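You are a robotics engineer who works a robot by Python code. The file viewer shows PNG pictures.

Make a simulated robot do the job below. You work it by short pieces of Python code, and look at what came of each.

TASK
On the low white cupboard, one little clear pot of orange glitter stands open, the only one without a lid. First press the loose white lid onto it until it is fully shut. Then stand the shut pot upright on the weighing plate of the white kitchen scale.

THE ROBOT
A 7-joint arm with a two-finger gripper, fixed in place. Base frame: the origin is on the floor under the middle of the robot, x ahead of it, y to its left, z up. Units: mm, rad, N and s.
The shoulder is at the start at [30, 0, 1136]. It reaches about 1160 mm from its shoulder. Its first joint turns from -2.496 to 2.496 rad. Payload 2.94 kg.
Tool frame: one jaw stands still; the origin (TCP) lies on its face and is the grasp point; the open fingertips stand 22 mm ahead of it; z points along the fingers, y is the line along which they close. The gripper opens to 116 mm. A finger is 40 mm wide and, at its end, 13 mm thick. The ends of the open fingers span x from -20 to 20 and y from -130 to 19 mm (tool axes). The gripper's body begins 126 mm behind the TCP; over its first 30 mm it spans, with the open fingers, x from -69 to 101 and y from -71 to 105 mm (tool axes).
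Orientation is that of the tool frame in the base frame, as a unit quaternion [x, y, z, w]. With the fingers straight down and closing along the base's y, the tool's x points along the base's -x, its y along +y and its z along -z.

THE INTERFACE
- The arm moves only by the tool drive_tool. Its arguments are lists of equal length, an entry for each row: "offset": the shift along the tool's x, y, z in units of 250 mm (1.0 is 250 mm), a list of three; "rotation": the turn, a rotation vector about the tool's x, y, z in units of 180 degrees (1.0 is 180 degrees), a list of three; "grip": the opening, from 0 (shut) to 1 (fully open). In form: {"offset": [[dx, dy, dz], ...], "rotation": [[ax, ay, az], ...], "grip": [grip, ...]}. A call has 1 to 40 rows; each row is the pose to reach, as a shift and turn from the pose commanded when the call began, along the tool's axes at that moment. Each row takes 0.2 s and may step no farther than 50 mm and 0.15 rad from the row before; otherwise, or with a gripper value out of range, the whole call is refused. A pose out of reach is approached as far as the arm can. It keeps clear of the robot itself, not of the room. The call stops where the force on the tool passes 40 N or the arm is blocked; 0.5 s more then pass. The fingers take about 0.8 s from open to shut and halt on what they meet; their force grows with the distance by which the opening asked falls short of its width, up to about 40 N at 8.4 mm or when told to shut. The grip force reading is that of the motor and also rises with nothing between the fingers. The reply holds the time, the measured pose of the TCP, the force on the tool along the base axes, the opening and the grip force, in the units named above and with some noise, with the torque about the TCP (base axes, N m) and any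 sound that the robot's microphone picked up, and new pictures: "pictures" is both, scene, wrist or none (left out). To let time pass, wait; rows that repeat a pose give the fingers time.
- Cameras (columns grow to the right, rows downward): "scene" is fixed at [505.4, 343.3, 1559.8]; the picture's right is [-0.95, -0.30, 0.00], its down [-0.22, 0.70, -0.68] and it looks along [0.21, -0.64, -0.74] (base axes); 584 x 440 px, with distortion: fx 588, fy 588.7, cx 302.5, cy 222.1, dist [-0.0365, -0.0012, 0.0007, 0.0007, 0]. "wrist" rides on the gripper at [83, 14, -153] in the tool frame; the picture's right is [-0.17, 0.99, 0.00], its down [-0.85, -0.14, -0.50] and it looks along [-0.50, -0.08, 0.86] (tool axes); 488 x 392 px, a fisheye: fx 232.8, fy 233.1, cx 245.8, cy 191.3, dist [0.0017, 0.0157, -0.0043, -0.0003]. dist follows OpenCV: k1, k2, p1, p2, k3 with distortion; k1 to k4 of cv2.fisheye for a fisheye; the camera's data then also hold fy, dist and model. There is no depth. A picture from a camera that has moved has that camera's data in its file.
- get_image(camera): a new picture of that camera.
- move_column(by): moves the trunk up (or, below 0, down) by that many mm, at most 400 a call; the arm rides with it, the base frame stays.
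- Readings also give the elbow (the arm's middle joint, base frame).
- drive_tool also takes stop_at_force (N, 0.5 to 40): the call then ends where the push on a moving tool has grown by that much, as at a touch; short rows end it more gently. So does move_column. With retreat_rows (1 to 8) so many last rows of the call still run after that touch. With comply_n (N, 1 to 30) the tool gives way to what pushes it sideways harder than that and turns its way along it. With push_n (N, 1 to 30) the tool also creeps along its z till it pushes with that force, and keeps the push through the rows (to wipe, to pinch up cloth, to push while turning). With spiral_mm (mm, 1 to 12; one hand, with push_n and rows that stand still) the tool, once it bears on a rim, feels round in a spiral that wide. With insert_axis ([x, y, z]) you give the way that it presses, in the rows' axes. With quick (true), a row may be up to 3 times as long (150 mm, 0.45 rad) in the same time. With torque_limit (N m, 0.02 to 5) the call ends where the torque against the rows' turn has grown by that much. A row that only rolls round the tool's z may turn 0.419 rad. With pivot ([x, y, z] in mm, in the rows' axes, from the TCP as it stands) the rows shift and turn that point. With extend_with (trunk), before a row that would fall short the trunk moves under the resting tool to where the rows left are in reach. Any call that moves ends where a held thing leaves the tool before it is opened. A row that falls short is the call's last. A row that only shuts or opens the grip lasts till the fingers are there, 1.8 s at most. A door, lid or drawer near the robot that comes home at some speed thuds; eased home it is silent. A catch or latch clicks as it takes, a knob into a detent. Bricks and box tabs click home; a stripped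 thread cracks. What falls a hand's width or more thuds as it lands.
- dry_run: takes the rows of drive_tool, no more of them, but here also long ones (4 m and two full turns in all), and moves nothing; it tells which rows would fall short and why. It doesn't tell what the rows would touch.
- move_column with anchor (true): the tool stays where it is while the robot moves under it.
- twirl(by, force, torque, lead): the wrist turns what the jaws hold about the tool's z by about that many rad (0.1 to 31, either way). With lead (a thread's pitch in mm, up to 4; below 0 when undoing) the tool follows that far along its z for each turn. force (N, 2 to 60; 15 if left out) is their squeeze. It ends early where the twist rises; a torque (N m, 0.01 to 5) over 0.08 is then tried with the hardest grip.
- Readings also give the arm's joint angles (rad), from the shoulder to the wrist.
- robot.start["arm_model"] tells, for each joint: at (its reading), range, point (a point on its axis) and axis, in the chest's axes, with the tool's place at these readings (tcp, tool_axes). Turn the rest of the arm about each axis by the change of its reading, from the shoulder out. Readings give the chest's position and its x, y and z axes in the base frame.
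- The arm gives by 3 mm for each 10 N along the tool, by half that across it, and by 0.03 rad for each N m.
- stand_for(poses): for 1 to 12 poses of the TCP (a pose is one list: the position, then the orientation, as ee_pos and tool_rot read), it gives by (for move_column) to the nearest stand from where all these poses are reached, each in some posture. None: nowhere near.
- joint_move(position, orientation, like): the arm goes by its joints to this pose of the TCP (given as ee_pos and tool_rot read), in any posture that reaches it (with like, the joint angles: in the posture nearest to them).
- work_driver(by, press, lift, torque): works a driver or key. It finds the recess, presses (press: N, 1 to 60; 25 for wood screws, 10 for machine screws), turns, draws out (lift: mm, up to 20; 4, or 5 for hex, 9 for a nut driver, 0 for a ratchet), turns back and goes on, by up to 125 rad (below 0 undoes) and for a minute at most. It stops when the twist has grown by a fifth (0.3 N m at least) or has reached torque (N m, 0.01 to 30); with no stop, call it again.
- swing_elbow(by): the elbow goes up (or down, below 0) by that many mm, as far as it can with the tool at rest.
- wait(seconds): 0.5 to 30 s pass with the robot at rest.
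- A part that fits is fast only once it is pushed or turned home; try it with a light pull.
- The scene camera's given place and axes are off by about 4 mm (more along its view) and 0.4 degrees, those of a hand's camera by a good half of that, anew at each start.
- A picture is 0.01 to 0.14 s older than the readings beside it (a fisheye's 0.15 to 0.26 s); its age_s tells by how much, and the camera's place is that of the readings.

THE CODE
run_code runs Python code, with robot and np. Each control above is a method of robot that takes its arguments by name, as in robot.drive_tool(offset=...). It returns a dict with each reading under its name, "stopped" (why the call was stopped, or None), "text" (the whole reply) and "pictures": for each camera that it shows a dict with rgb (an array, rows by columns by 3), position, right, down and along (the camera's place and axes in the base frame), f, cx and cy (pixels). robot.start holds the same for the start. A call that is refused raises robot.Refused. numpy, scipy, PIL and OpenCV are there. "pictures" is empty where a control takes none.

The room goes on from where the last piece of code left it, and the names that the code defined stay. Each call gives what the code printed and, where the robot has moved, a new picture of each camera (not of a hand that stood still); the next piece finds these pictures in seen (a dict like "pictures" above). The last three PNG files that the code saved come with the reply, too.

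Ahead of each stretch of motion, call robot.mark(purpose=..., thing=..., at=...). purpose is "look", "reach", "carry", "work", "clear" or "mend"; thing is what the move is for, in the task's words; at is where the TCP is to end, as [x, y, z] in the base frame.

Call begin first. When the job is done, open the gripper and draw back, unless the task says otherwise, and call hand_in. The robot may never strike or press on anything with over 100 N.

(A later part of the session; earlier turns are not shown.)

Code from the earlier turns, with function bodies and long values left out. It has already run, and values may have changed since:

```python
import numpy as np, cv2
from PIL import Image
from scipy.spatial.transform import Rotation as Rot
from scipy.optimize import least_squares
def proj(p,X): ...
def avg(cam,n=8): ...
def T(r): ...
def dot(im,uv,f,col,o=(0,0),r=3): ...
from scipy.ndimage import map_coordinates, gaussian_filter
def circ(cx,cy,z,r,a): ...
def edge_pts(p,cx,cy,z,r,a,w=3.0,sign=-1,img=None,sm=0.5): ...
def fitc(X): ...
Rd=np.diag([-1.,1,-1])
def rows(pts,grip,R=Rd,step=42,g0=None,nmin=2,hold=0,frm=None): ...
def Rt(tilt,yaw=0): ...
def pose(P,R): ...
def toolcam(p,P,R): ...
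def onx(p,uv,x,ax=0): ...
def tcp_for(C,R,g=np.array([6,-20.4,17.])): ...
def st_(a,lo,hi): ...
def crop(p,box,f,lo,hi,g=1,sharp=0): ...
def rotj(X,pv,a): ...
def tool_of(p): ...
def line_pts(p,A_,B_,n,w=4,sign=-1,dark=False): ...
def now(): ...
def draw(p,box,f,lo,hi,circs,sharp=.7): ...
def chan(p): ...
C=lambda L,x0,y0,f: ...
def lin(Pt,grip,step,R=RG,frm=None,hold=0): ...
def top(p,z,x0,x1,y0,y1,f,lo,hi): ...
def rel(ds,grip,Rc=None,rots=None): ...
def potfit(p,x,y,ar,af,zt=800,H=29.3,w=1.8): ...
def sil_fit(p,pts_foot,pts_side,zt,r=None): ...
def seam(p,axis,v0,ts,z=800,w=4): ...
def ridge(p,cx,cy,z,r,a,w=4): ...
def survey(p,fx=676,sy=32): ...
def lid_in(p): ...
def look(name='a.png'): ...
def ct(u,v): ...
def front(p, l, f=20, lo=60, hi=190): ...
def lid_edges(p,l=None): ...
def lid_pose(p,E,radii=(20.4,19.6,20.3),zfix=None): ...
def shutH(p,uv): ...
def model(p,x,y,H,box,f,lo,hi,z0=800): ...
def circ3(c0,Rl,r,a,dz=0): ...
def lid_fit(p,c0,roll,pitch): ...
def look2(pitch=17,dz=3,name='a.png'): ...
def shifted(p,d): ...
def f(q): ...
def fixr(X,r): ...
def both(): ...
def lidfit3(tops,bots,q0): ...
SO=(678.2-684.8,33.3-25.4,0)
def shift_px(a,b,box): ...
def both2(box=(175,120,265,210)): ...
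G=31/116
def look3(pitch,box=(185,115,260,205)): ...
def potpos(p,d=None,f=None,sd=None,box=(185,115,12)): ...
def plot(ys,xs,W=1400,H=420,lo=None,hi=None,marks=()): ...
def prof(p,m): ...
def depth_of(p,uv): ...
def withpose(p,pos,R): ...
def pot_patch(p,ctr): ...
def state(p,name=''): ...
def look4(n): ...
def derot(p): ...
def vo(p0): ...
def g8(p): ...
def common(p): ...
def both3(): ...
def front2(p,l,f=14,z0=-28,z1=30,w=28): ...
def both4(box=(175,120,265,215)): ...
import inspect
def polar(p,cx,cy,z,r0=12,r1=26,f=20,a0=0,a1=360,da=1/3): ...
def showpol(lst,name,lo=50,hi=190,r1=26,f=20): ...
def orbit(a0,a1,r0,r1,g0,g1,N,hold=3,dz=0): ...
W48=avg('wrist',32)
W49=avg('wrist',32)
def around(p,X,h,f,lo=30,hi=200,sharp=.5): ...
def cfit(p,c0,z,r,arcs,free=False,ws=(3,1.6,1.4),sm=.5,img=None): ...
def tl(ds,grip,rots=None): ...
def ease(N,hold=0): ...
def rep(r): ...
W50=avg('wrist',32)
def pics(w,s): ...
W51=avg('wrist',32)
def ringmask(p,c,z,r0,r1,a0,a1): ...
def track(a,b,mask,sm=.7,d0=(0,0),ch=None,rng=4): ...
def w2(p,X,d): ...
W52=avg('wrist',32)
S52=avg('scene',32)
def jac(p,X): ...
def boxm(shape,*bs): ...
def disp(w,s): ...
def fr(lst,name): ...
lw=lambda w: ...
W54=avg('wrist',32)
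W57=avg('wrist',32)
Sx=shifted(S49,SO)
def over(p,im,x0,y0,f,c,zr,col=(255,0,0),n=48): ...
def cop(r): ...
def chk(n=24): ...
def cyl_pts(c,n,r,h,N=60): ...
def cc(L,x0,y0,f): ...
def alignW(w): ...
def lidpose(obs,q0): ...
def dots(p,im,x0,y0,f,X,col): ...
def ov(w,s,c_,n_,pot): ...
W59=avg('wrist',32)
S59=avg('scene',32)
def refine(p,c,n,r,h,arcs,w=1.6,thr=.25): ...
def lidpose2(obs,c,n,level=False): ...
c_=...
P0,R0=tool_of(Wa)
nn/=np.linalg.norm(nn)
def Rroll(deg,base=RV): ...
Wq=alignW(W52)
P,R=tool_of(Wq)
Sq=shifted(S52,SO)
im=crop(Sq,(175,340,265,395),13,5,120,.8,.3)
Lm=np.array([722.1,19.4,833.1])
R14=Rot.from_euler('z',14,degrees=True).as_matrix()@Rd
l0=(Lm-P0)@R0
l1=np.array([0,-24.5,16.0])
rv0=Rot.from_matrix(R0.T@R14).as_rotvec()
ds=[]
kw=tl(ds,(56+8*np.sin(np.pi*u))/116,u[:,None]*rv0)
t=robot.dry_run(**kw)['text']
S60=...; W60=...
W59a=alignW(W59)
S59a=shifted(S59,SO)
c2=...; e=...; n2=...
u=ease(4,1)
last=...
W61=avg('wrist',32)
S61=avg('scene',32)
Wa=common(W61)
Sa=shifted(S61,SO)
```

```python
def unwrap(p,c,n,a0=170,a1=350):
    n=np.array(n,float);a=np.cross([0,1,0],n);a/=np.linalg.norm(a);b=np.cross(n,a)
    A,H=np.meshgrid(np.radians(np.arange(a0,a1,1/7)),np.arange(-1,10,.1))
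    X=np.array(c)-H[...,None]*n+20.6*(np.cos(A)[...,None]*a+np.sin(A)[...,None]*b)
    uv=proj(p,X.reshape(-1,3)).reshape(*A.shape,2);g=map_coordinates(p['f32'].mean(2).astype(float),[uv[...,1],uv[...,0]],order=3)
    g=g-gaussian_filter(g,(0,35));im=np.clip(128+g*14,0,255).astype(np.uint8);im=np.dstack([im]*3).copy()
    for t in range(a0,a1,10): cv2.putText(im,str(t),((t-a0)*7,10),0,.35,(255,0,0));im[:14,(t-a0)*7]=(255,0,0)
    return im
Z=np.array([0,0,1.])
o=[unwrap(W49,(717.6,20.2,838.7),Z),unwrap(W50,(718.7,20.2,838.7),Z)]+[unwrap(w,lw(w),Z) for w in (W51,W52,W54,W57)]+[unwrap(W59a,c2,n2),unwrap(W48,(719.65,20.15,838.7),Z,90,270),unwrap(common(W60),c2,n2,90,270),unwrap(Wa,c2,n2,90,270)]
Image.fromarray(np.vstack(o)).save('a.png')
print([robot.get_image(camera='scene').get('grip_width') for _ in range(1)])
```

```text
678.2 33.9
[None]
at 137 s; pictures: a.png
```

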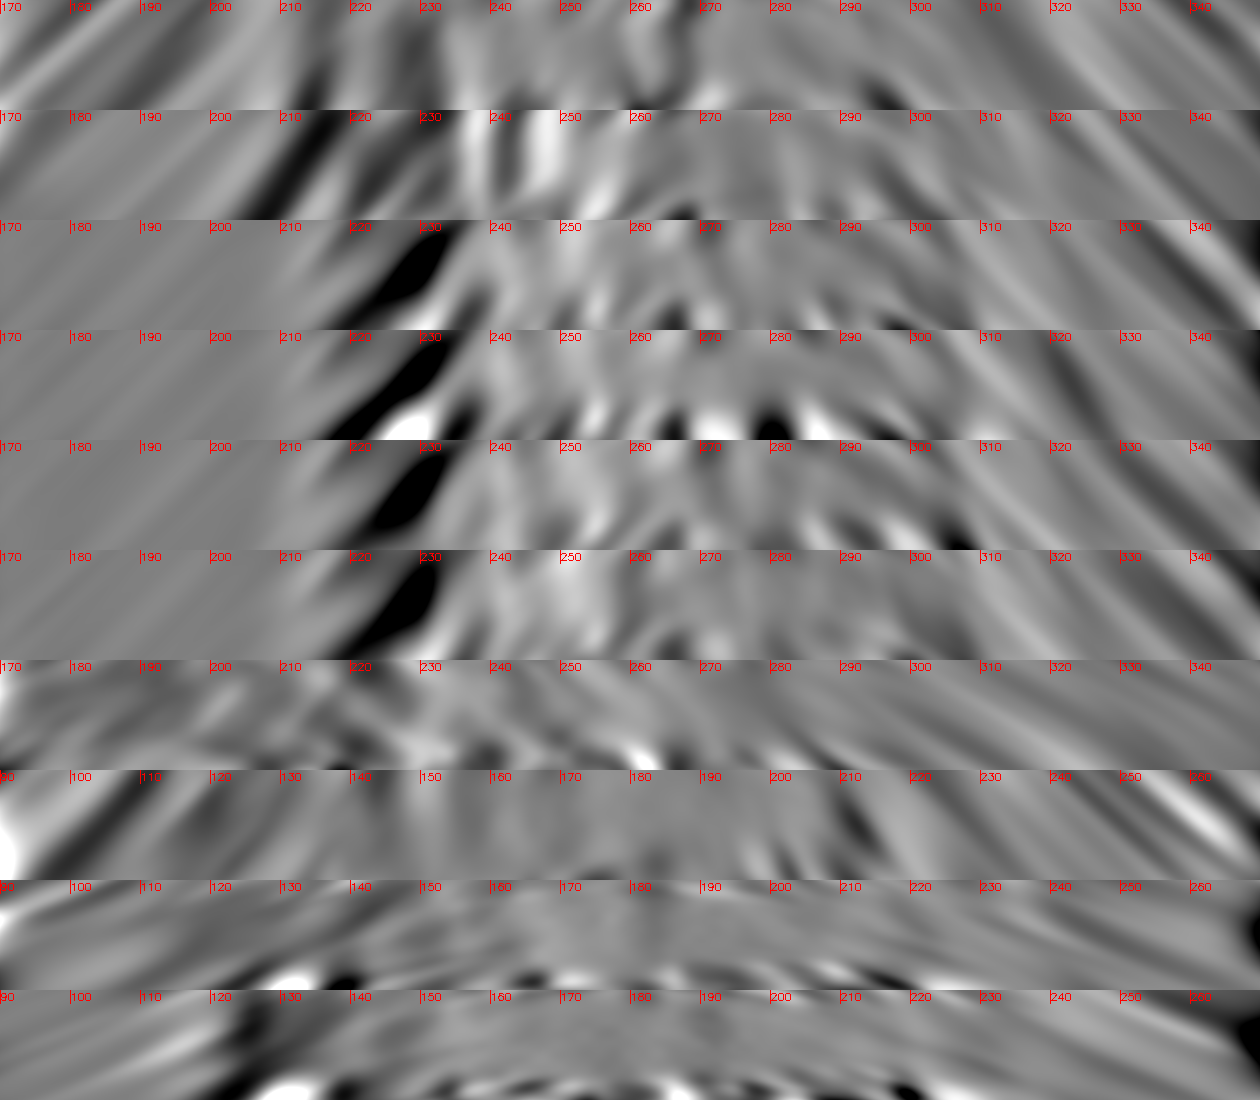

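```python
c3,n3=c2.copy(),n2.copy()
P1,R1=tool_of(Wa)
ct=(c2-P1)@R1;nt=n2@R1;print(ct.round(2),nt.round(3))
ct[2]-=0.5
def Rlevel(yaw,nt):
    # hand orientation with the lid level; yaw of the closing axis as for RV
    z=-np.array(nt)/np.linalg.norm(nt);y=np.array([0,1.,0]);y-=z*(y@z);y/=np.linalg.norm(y);x=np.cross(y,z)
    return Rot.from_euler('z',yaw,degrees=True).as_matrix()@Rd@np.stack([x,y,z],1).T
bt=ct-8.7*nt
B0=P1+R1@bt;B1=np.array([716.7,17.6,846.])
N=22;u=ease(N,3);tt=np.r_[np.arange(1,N+1)/N,1,1,1];sm=lambda x:(lambda y:3*y**2-2*y**3)(np.clip(x,0,1))
rl=Rot.from_matrix(Rlevel(14,nt)@R1.T).as_rotvec();ds=[];rs=[]
for t in tt:
    Rr=Rot.from_euler('z',96*sm((t-.12)/.88),degrees=True).as_matrix()@Rot.from_rotvec(rl*sm((t-.1)/.9)).as_matrix()@R1
    B=B0+(B1-B0)*np.array([sm((t-.2)/.8),sm((t-.2)/.8),sm(t/.3)])+np.array([0,0,6*np.sin(np.pi*t)**2])
    ds.append((B-Rr@bt-P1)@R1);rs.append(Rot.from_matrix(R1.T@Rr).as_rotvec())
kw=tl(ds,G,rs);t=robot.dry_run(**kw)['text'];print(t,(B1-Rr@bt).round(1),Rr[:,2].round(2))
if t.startswith('every'):
    robot.mark(purpose='carry',thing='white lid',at=(B1-Rr@bt).round().tolist())
    last=robot.drive_tool(**kw);rep(last);print(last['joint angles'])
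    W62=avg('wrist',32);S62=avg('scene',32);pics(W62,S62)
    Image.fromarray(crop(S62,(188,335,258,405),15,25,160,.9,.5)).save('b.png')
```

```text
[ -2.2  -19.92   7.53] [-0.405 -0.033 -0.914]
every row is in reach [699.5   6.2 859.6] [-0.11  0.39 -0.91]
142.3 [699.1, 5.6, 859.5] F [0.3, 0.23, 0.1] T [0.01, 0.0, -0.01] w 42.5 39.2 None []
[0.178, 0.599, 0.009, -0.01, 0.38, 0.531, -2.154]
at 142 s; pictures: scene, wrist, a.png, b.png
```

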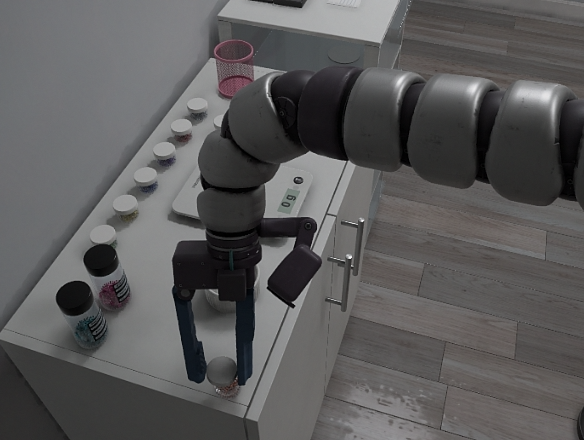

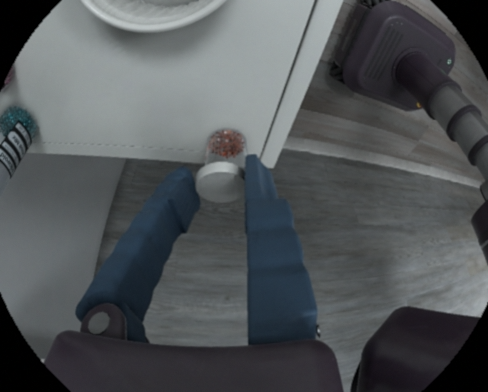

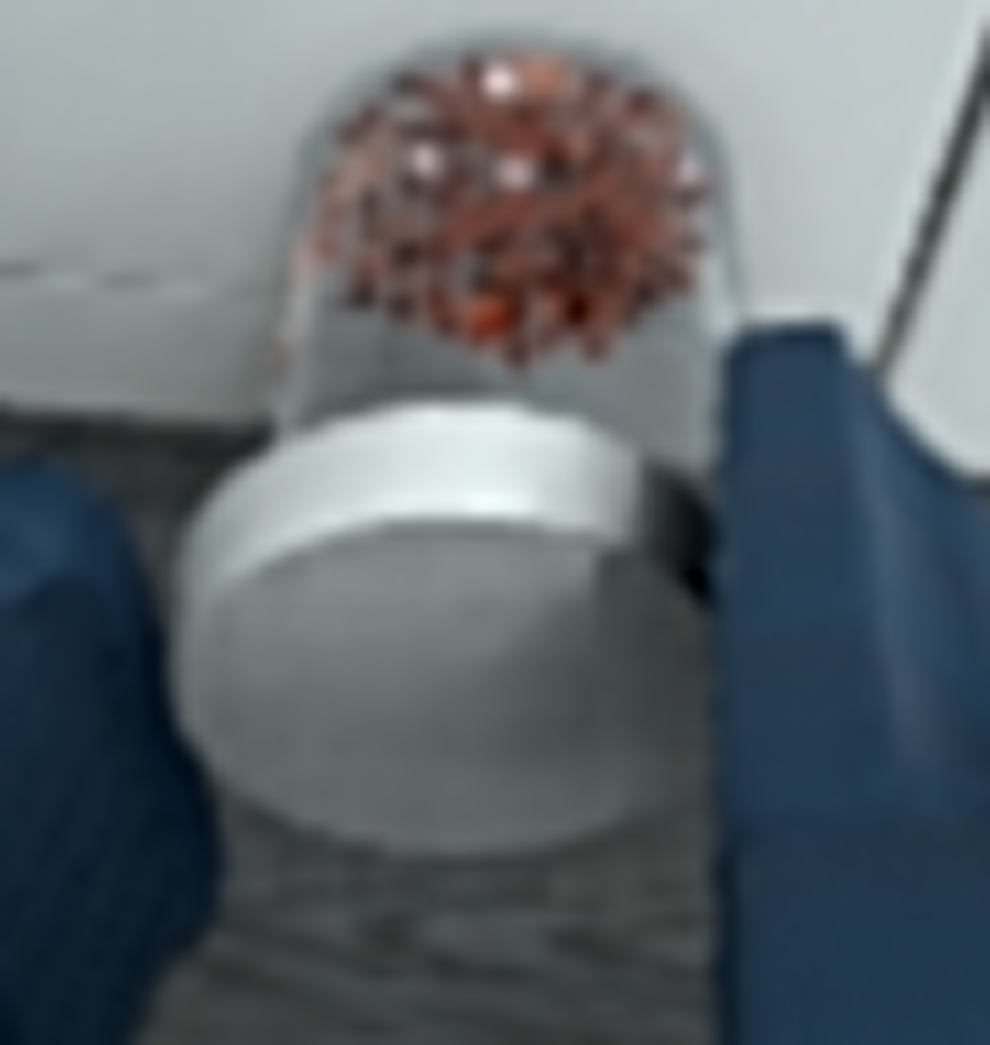

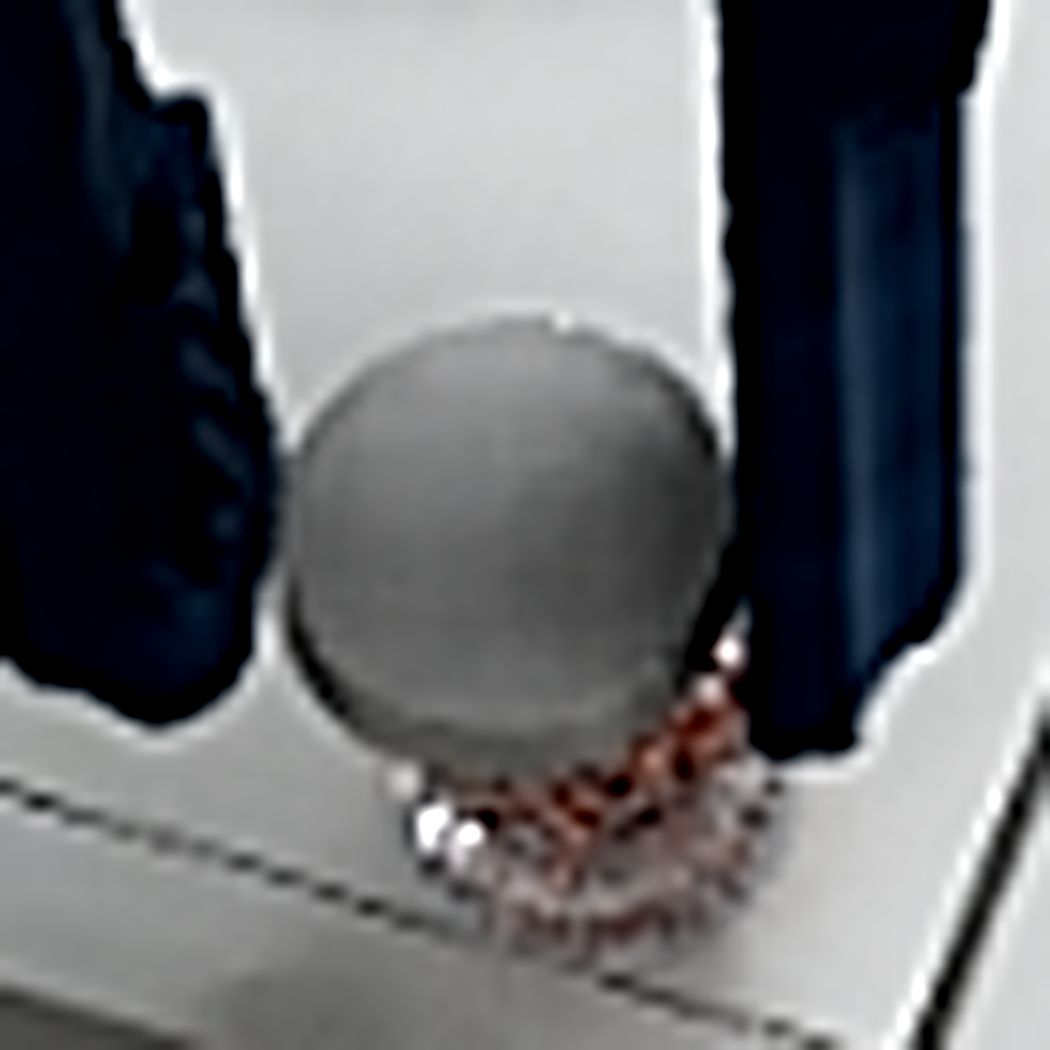

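```python
def alignW(w,verbose=True):
    fx=np.median(seam(w,0,677,np.arange(-70,-5,5),w=6));sy=np.median(seam(w,1,33,np.arange(755,860,4)))
    if verbose: print('seams',fx,sy)
    return shifted(w,(678.2-fx,33.3-sy,0))
Wa=alignW(W62);Sa=shifted(S62,SO);P,R=tool_of(Wa);c4=P+R@ct;n4=R@nt;print(c4.round(1),n4.round(3))
def lidobs(Wa,Sa,c,n,w,da=0):
    A=lambda L:[(a+da,b+da,s) for a,b,s in L]
    return [(Wa,refine(Wa,c,n,20.3,0,A([(0,135,-1)]),w*1.3,.1),0,20.3),(Wa,refine(Wa,c,n,20,0,A([(245,315,1)]),w*1.3,.1),0,20),(Wa,refine(Wa,c,n,20.7,8.7,A([(240,315,-1)]),w*1.3,.1),8.7,20.7),
      (Sa,refine(Sa,c,n,20.4,0,[(235,375,1)],w,.1),0,20.4),(Sa,refine(Sa,c,n,20.7,8.7,[(45,85,1)],w,.1),8.7,20.7)]
for w in (2.5,1.5,1.2):
    c4,n4,e=lidpose2(lidobs(Wa,Sa,c4,n4,w),c4,n4);print(c4.round(2),n4.round(3),round(e,2))
ov(Wa,Sa,c4,n4,(716.7,17.6))
def sil(p,c,side,zs=np.arange(835,798,-.1),rs=np.arange(15,23,.04)):
    d=np.array(c)-p['position'][:2];D=np.linalg.norm(d);a0=np.arctan2(-d[1],-d[0])+side*np.arccos(19/D)
    Z,Rr=np.meshgrid(zs,rs,indexing='ij');X=np.stack([c[0]+Rr*np.cos(a0),c[1]+Rr*np.sin(a0),Z],-1)
    uv=proj(p,X.reshape(-1,3)).reshape(*Z.shape,2)
    a=np.stack([map_coordinates(p['f32'][...,k],[uv[...,1],uv[...,0]],order=3) for k in range(3)],-1)
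    b=(255*np.clip((a-70)/110,0,1)).astype(np.uint8).copy()
    for r in range(16,23): b[::10,int((r-15)*25)]=(255,0,0);cv2.putText(b,str(r),(int((r-15)*25)-7,10),0,.33,(255,255,0))
    for z in range(800,835,5): cv2.putText(b,str(z),(0,int((835-z)*10)+3),0,.33,(255,255,0))
    return b
Image.fromarray(cv2.resize(np.hstack([sil(Wa,(716.7,17.6),s) for s in (1,-1)]),None,fx=2.5,fy=2.5)).save('c.png')
```

```text
seams 675.8 34.2
[718.5  17.7 854. ] [ 0.008 -0.01   1.   ]
[718.74  18.34 853.69] [-0.019 -0.022  1.   ] 0.35
[718.72  18.33 853.69] [-0.022 -0.023  0.999] 0.37
[718.73  18.33 853.68] [-0.02  -0.023  1.   ] 0.34
at 142 s; pictures: a.png, b.png, c.png
```

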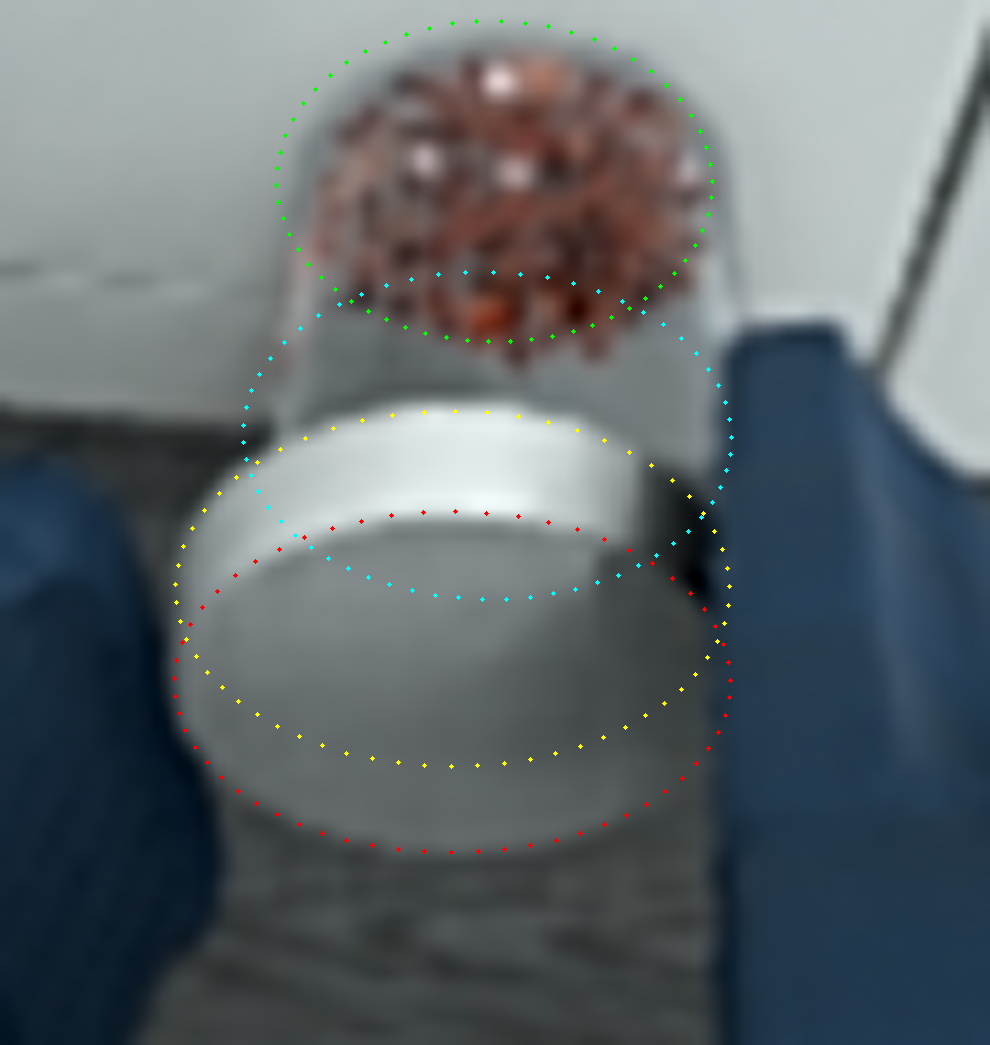

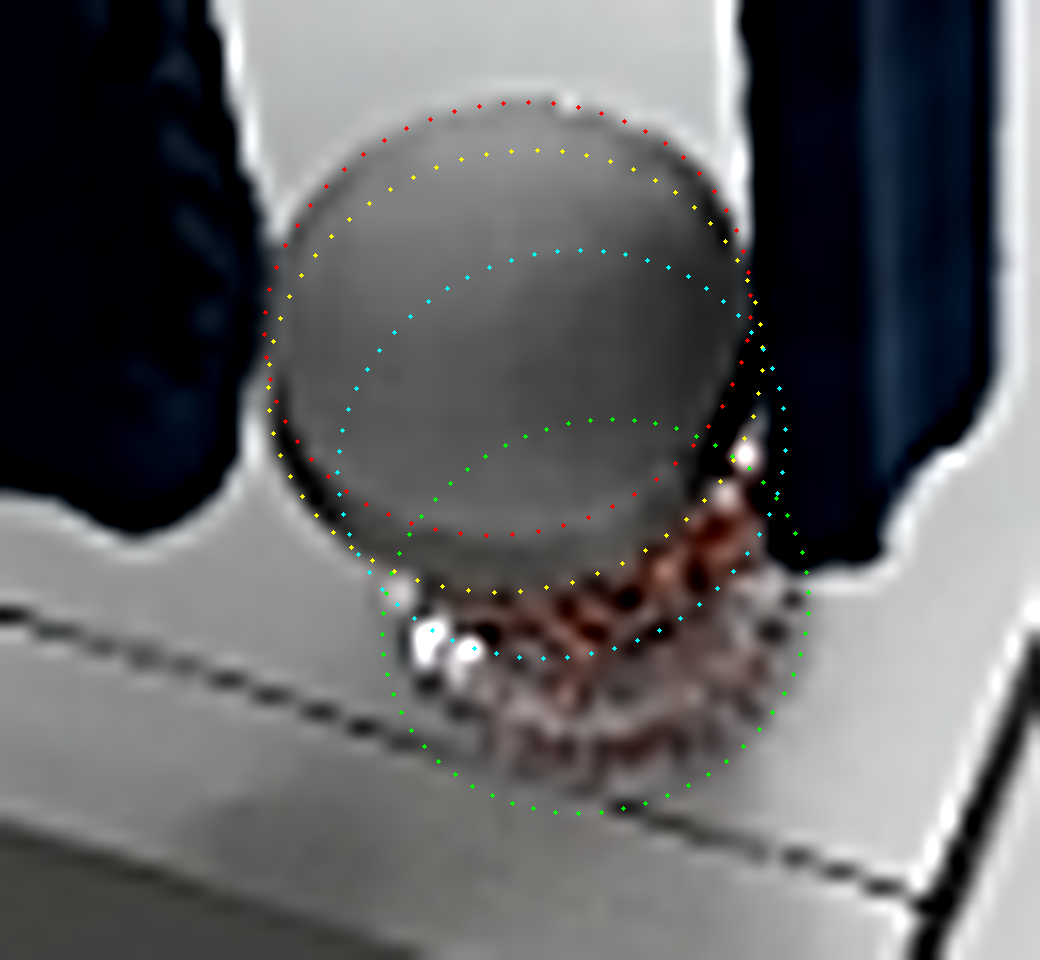

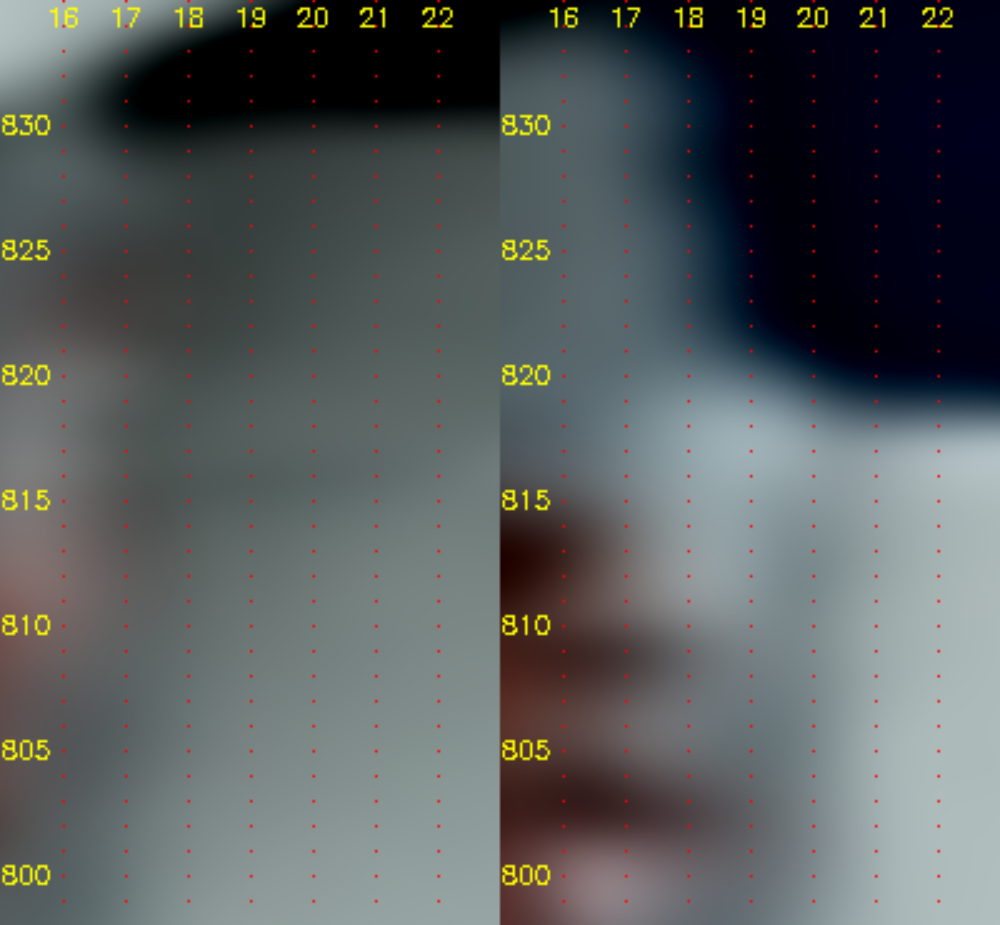

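```python
def basis(n):
    n=np.array(n,float);n/=np.linalg.norm(n);a=np.cross([0,1,0],n);a/=np.linalg.norm(a);return a,np.cross(n,a),n
def profile(R,H,rb,rt):
    t=np.linspace(0,np.pi/2,10)
    return np.vstack([np.c_[R-rb+rb*np.sin(t),rb-rb*np.cos(t)],np.c_[R-rt+rt*np.cos(t),H-rt+rt*np.sin(t)]])
def hull(p,c,n,pf):
    a,b,n=basis(n);A=np.linspace(0,2*np.pi,120,endpoint=False)
    X=np.array(c)+pf[:,1,None,None]*n+pf[:,0,None,None]*(np.cos(A)[:,None]*a+np.sin(A)[:,None]*b)
    return X.reshape(-1,3)
class View:
    # picture mapped on the plane through l, square to the line of sight; mm units; angle 0 right, 90 up
    def __init__(s,p,l,sm=.45):
        s.p=p;s.l=np.array(l,float);v=s.l-p['position'];s.D=np.linalg.norm(v);s.v=v/s.D;n=np.array([v[1],-v[0],0]);s.n=n/np.linalg.norm(n);s.u=np.cross(s.n,s.v)
        s.g=gaussian_filter(p['f32'].mean(2).astype(float),sm)
    def xy(s,X):
        d=X-s.p['position'];k=s.D/(d@s.v);return np.c_[k*(d@s.n),k*(d@s.u)]
    def uv(s,xy): return proj(s.p,s.l+xy[:,:1]*s.n+xy[:,1:]*s.u)
    def rad(s,X,o,A):
        q=s.xy(X)-o;T_=np.linspace(0,2*np.pi,720,endpoint=False);Nn=np.c_[np.cos(T_),np.sin(T_)];h=(q@Nn.T).max(0)
        c=np.c_[np.cos(A),np.sin(A)]@Nn.T;return np.where(c>.2,h/np.maximum(c,.2),1e9).min(1)
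    def edges(s,X,arcs,w,thr=.05):
        o=s.xy(X).mean(0);out=[]
        for a0,a1,sg in arcs:
            A=np.radians(np.arange(a0,a1,2.));r=s.rad(X,o,A);ds=np.linspace(-w,w,81)
            rr=r[:,None]+ds;xy=o+np.stack([rr*np.cos(A)[:,None],rr*np.sin(A)[:,None]],-1);uv=s.uv(xy.reshape(-1,2))
            d=np.gradient(map_coordinates(s.g,[uv[:,1],uv[:,0]],order=3).reshape(rr.shape),ds,axis=1)*sg
            for k in range(len(A)):
                i=np.argmax(d[k])
                if 0<i<80 and d[k,i]>1.5:out.append((A[k],rr[k,i],d[k,i]))
        return o,np.array(out)
    def pic(s,items,lo,hi,f=11,w=28,z0=-34,z1=44):
        ys=np.arange(z1,z0,-1/f);xs=np.arange(-w,w,1/f);Y,X=np.meshgrid(ys,xs,indexing='ij');uv=s.uv(np.c_[X.ravel(),Y.ravel()])
        a=np.stack([map_coordinates(s.p['f32'][...,k],[uv[:,1],uv[:,0]],order=3) for k in range(3)],-1).reshape(*Y.shape,3)
        im=(255*np.clip((a-lo)/(hi-lo),0,1)).astype(np.uint8).copy()
        for X3,(o,E) in items:
            A=np.radians(np.arange(0,360,5.));r=s.rad(X3,o,A)
            for k,(t,rr) in enumerate(zip(A,r)):
                q=(int((o[0]+rr*np.cos(t)+w)*f),int((z1-o[1]-rr*np.sin(t))*f));cv2.circle(im,q,1,(255,0,0),-1)
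                if k%6==0: cv2.putText(im,str(k*5),q,0,.35,(255,255,0))
            for t,rr,_ in E: im[int((z1-o[1]-rr*np.sin(t))*f),int((o[0]+rr*np.cos(t)+w)*f)]=(0,255,0)
        return im
PF=profile(19.1,30,3,.3);LF=profile(20.75,8.8,.2,.9);Z=np.array([0,0,1.])
pot=np.array([715.6,18.4,800]);lb=c4-8.8*n4
VW=View(Wa,(716,18,820));VS=View(Sa,(716,18,820))
aWp=[(185,345,1)];aSp=[(285,335,1)];aWl=[(-25,125,-1),(-120,-45,-1)];aSl=[(25,130,1),(185,232,1)]
it=lambda V,X,a,w=1.2:(X,V.edges(X,a,w))
Image.fromarray(np.hstack([VW.pic([it(VW,hull(Wa,pot,Z,PF),aWp),it(VW,hull(Wa,lb,n4,LF),aWl)],40,190),VS.pic([it(VS,hull(Sa,pot,Z,PF),aSp),it(VS,hull(Sa,lb,n4,LF),aSl)],30,150)])).save('a.png')
```

```text
at 142 s; pictures: a.png
```

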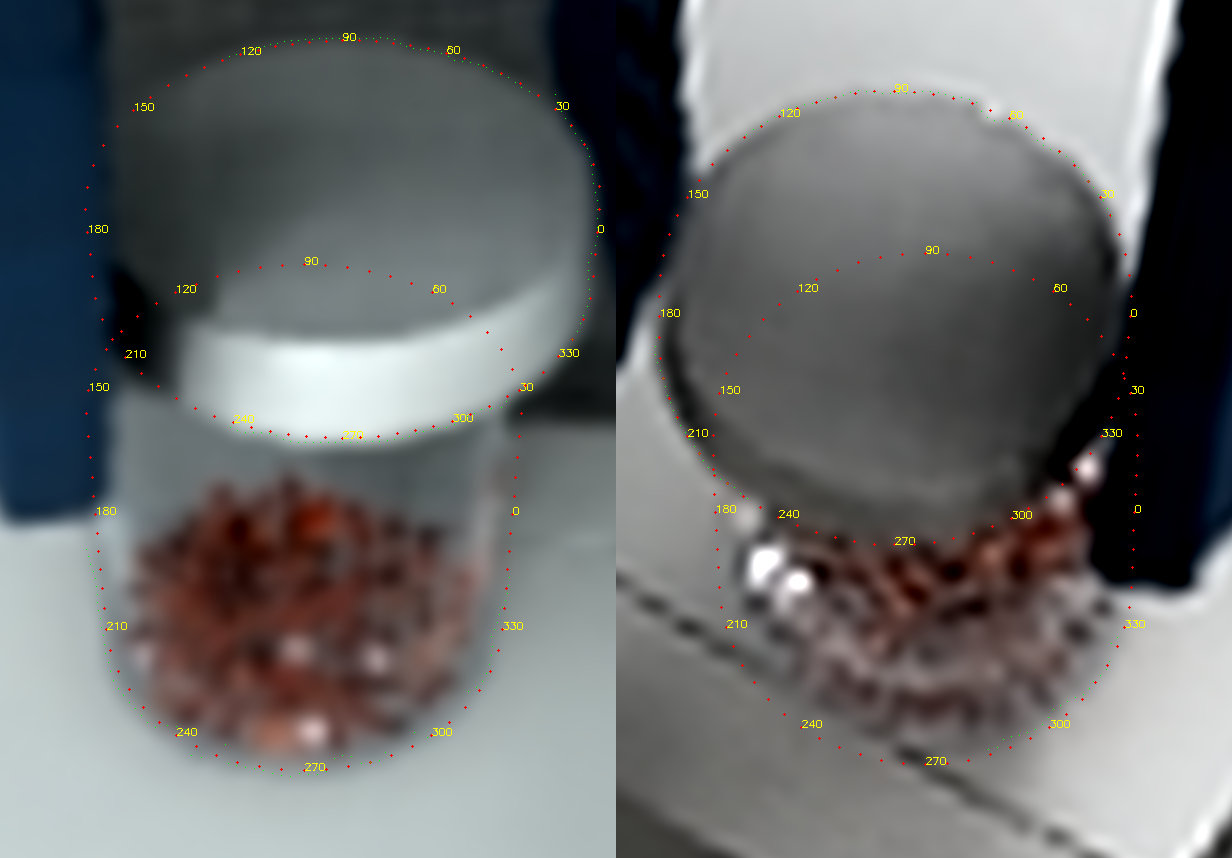

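```python
def fitV(V,mk,q0,arcs,ws=(1.5,1.0)):
    q=np.array(q0,float)
    for w in ws:
        o,E=V.edges(mk(q),arcs,w);r0=V.rad(mk(q),o,E[:,0])
        J=np.stack([(V.rad(mk(q+e*.05),o,E[:,0])-r0)/.05 for e in np.eye(len(q))],1)
        r=least_squares(lambda d:J@d+r0-E[:,1],np.zeros(len(q)),loss='soft_l1',f_scale=.2);q=q+r.x
    return q,np.std(r.fun)
print('W62 pot',fitV(VW,lambda q:hull(Wa,[q[0],q[1],800],Z,profile(q[2],30,q[3],.3)),[715.5,18.4,19.1,3],aWp))
print('W62 pot',fitV(VW,lambda q:hull(Wa,[q[0],q[1],800],Z,PF),[715.5,18.4],aWp))
ims=[]
for s,arcs in ((S59,[(280,335,1),(195,250,-1)]),(S60,[(290,375,1)]),(S61,[(285,375,1)]),(S52,[(175,215,1),(285,345,1)])):
    V=View(shifted(s,SO),(716,18,820));mk=lambda q:hull(s,[q[0],q[1],800],Z,PF)
    q,e=fitV(V,mk,[716.3,17.8] if s is not S52 else [718.5,18.8],arcs);print(q,e)
    ims.append(V.pic([it(V,mk(q),arcs)],50,150,f=7,w=25,z1=30))
Image.fromarray(np.hstack(ims)).save('a.png')
W60a=common(W60);V=View(W60a,(716,18,820));print('W60',fitV(V,lambda q:hull(Wa,[q[0],q[1],800],Z,PF),[716.5,17.6],[(200,345,1)]))
V=View(W59a,(716,18,820));print('W59',fitV(V,lambda q:hull(Wa,[q[0],q[1],800],Z,PF),[716.3,18],[(215,310,1)]))
for V,a in ((VW,aWl),(VS,aSl)):
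    print('lid',fitV(V,lambda q:hull(Wa,[q[0],q[1],845],Z,LF),[718.7,18.3],a),fitV(V,lambda q:hull(Wa,[q[0],q[1],845],[q[2]/20,q[3]/20,1],LF),[718.7,18.3,0,0],a))
```

```text
W62 pot (array([715.15001208,  17.58775683,  19.11152627,   3.81244653]), np.float64(0.3258891010173802))
W62 pot (array([715.08107674,  18.00373341]), np.float64(0.3537766031803439))
[715.78747186  17.17489389] 0.3081206676166418
[715.82852045  16.70547133] 0.3039546127008045
[715.95157183  16.35648006] 0.38153908934165764
[718.01696418  19.21629945] 0.40830160432266577
678.2 33.9
W60 (array([715.99332178,  17.91275663]), np.float64(0.36821610657787196))
W59 (array([717.43508109,  17.94760235]), np.float64(0.42249403567956834))
lid (array([718.72782856,  18.12187341]), np.float64(0.3032690664172296)) (array([718.6600694 ,  18.23115824,  -0.1880688 ,  -0.77770768]), np.float64(0.17844888538759754))
lid (array([718.94915152,  18.55122509]), np.float64(0.230853177325515)) (array([719.04509093,  18.65634321,  -0.54060782,  -0.68744554]), np.float64(0.19945837276121883))
at 142 s; pictures: a.png
```

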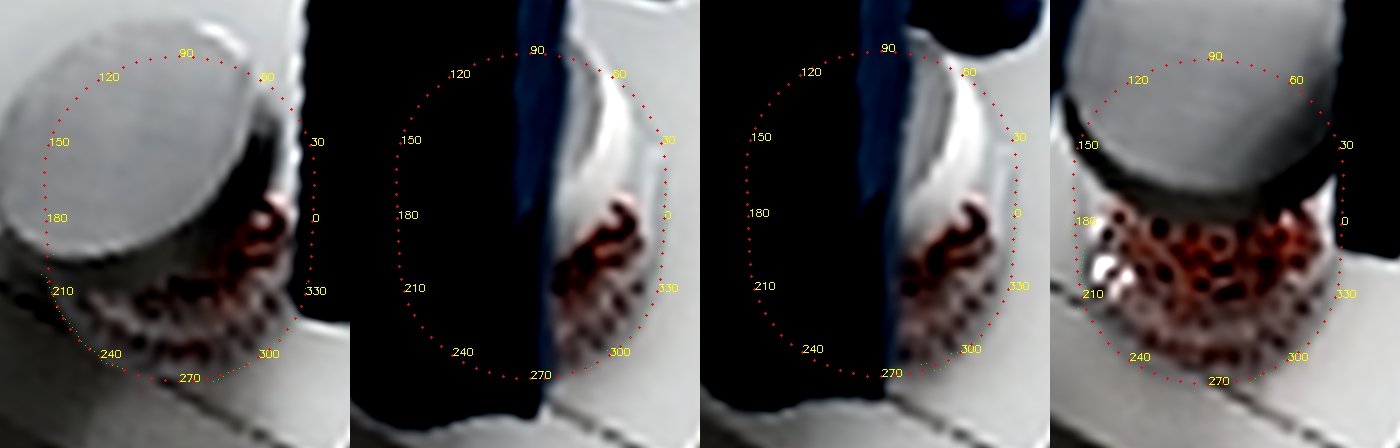

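```python
RN=Rr.copy()
bt=(np.array([718.65,18.8,844.4])-tool_of(Wa)[0])@tool_of(Wa)[1];print(bt.round(2));PV=bt.tolist()
def go(ds,rots=None,grip=G,**k):
    global RN,last
    last=robot.drive_tool(pivot=PV,**rel(ds,grip,RN,rots),**k);rep(last)
    if rots is not None and not last['stopped']: RN=Rot.from_rotvec(np.array(rots)[-1]).as_matrix()@RN
N=9;tt=np.r_[np.arange(1,N+1)/N,1,1,1]
go(np.c_[-3.4*sm(tt/.4),-1.0*sm(tt/.4),-12*sm((tt-.2)/.8)],sm(tt)[:,None]*np.array([-.025,.012,0]))
ST=dict(pot=np.array([715.9,17.2]),lid=np.array([715.7,17.5,832.4]))
def meas(n=32,da=0,pic=True):
    w=avg('wrist',n);s=avg('scene',n);Sa=shifted(s,SO);P,R=tool_of(w)
    VS=View(Sa,(716,18,820))
    dp,e=track(S59,s,ringmask(Sx,(716,17.3),800.5,10,18,75,175),d0=proj(Sx,np.r_[ST['pot'],803])-proj(Sx,np.array([715.9,17.2,803])),rng=2.5);potS=np.array([715.9,17.2])+w2(Sx,np.array([710,29,803.]),dp)
    lb=P+R@bt;zb=lb[2];n_=R@NT
    lS,e1=fitV(VS,lambda q:hull(s,[q[0],q[1],zb],n_,LF),ST['lid'][:2],[(25+da,130+da,1),(185+max(da,0),225+max(da,0),1)],ws=(2.5,1.5,1))
    Wa=shifted(w,np.r_[lS-lb[:2],0]);VW=View(Wa,(716,18,820))
    lW,e2=fitV(VW,lambda q:hull(s,[q[0],q[1],zb],n_,LF),lS,aWl)
    pW,e3=fitV(VW,lambda q:hull(s,[q[0],q[1],800],Z,PFw),potS,[(200,345,1)],ws=(2,1.2,1))
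    oW=lW-pW;oS=lS-potS
    kW=(lW-Wa['position'][:2])/(zb-Wa['position'][2]);kS=(lS-Sa['position'][:2])/(zb-Sa['position'][2])
    dz=-((oW-oS)@(kW-kS))/((kW-kS)@(kW-kS));oW=oW+kW*dz;oS=oS+kS*dz
    print('offset W',oW.round(2),'S',oS.round(2),'zb',round(zb+dz,2),'(read %.1f)'%zb,'pot',potS.round(2),'n',n_.round(3),'err',np.round([e,e1,e2,e3],2),'lid in hand',(lW-lS).round(2))
    ST['pot']=potS;ST['lid']=np.r_[lS,zb]
    if pic: Image.fromarray(np.hstack([VW.pic([it(VW,hull(s,np.r_[pW,800],Z,PFw),aWp),it(VW,hull(s,np.r_[lW,zb],n_,LF),aWl)],30,190,z1=36),VS.pic([it(VS,hull(s,np.r_[potS,800],Z,PF),aSp),it(VS,hull(s,np.r_[lS,zb],n_,LF),aSl)],20,150,z1=36)])).save('a.png')
    return w,s
PFw=profile(19.1,30,3.5,.3);NT=Z@RN
W63,S63=meas()
```

```text
[  0.95 -20.18  16.11]
144.8 [694.8, 5.3, 848.3] F [0.23, -0.12, 0.25] T [-0.02, 0.03, 0.04] w 42.5 38.5 None []
offset W [-0.17  0.43] S [0.29 0.55] zb 832.4 (read 832.4) pot [715.52  17.01] n [ 0.005 -0.009  1.   ] err [2.51 0.14 0.19 0.42] lid in hand [-0.03  0.15]
at 145 s; pictures: scene, wrist, a.png
```

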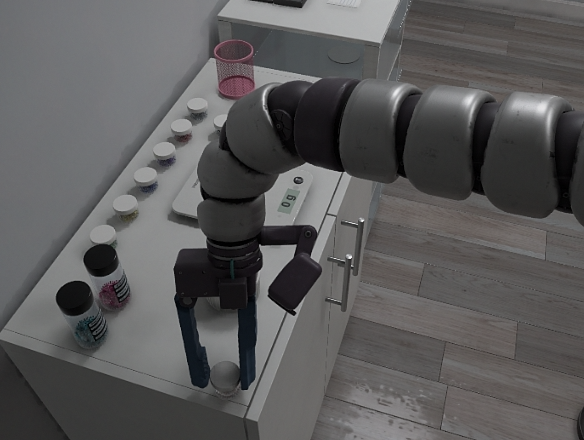

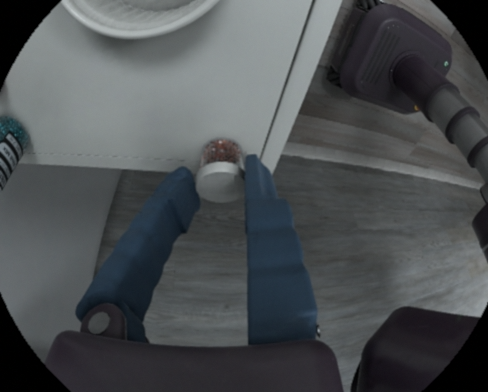

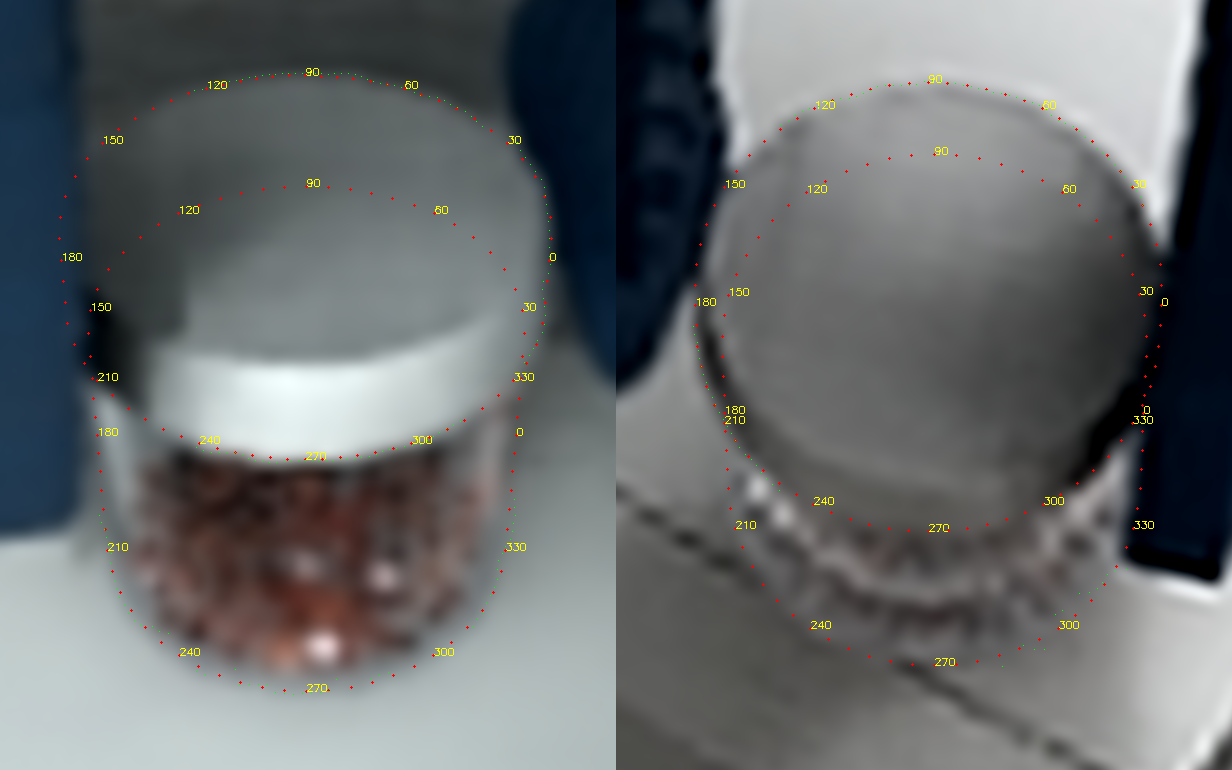

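```python
src=inspect.getsource(meas).replace('track(S59,s','track(SREF,s').replace('(716,17.3),800.5,10,18,75,175','PREF,800.5,11,18,70,170').replace('np.array([715.9,17.2,803])','np.r_[PREF,803]').replace('np.array([715.9,17.2])','PREF')
exec(src);SREF=S63;PREF=np.array([715.9,17.2]);ST['pot']=PREF.copy()
robot.mark(purpose='work',thing='white lid',at=[695,5,839])
z=np.r_[np.arange(.5,4.51,.5),4.5,4.5]
go(np.c_[0*z,-.35*np.clip(z,0,1),-z]);W64,S64=meas()
```

```text
147.1 [695.4, 4.9, 845.2] F [-0.83, 0.42, 3.33] T [0.09, 0.0, 0.01] w 42.5 38.7 None []
offset W [ 0.92 -0.04] S [ 0.92 -0.04] zb 828.91 (read 830.2) pot [715.22  16.72] n [ 0.004 -0.011  1.   ] err [1.8  0.21 0.21 0.49] lid in hand [-0.05  0.16]
at 147 s; pictures: scene, wrist, a.png
```

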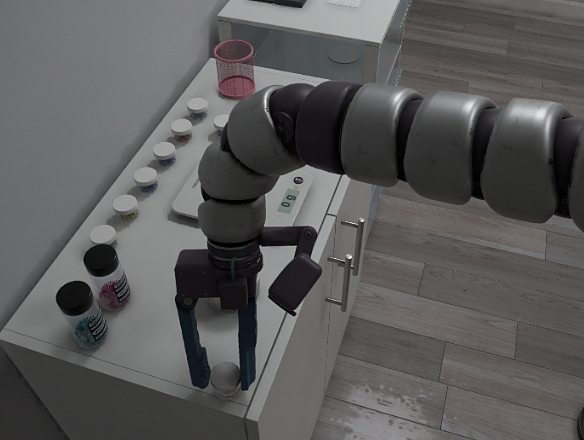

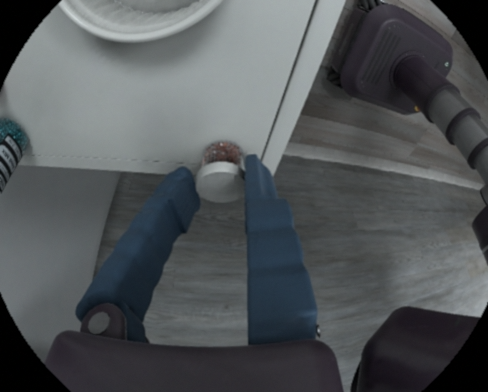

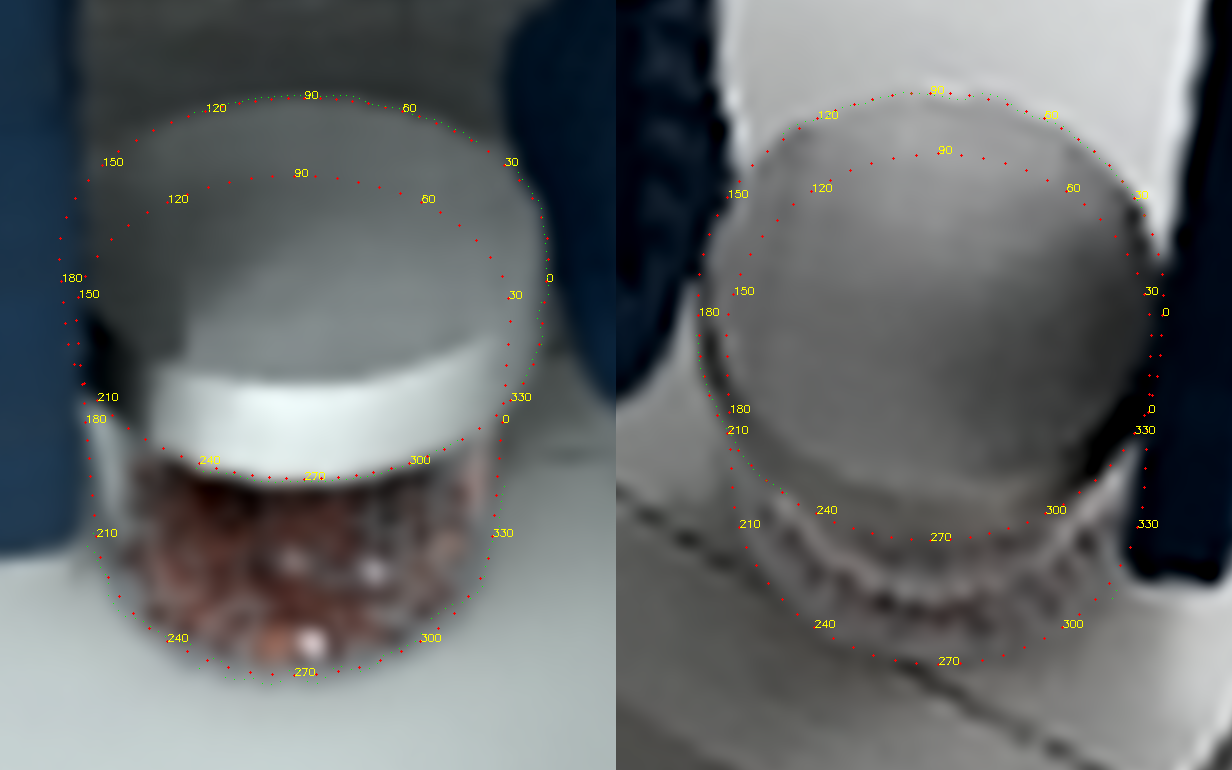

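```python
def cop(r=None):
    r=r or last;F=np.array(r.get('mean force',r['wrist_force']));Tq=np.array(r['wrist_torque'])*1000;b=RN@bt
    return (np.array([(b[2]*F[0]-Tq[1])/F[2],(Tq[0]+b[2]*F[1])/F[2]])-b[:2]).round(1)
z=np.r_[np.arange(1,5.01,1),5,5]
go(np.c_[-.22*z,0*z,-z]);print('CoP',cop());W65,S65=meas()
```

```text
148.6 [696.4, 3.9, 844.2] F [-0.97, -0.75, 13.32] T [0.18, -0.09, 0.0] w 42.5 39.1 None []
CoP [-9.5  2.3]
offset W [0.86 0.22] S [1.38 0.35] zb 828.62 (read 828.9) pot [715.52  16.64] n [-0.001 -0.012  1.   ] err [1.76 0.23 0.23 0.57] lid in hand [-0.07  0.2 ]
at 149 s; pictures: scene, wrist, a.png
```

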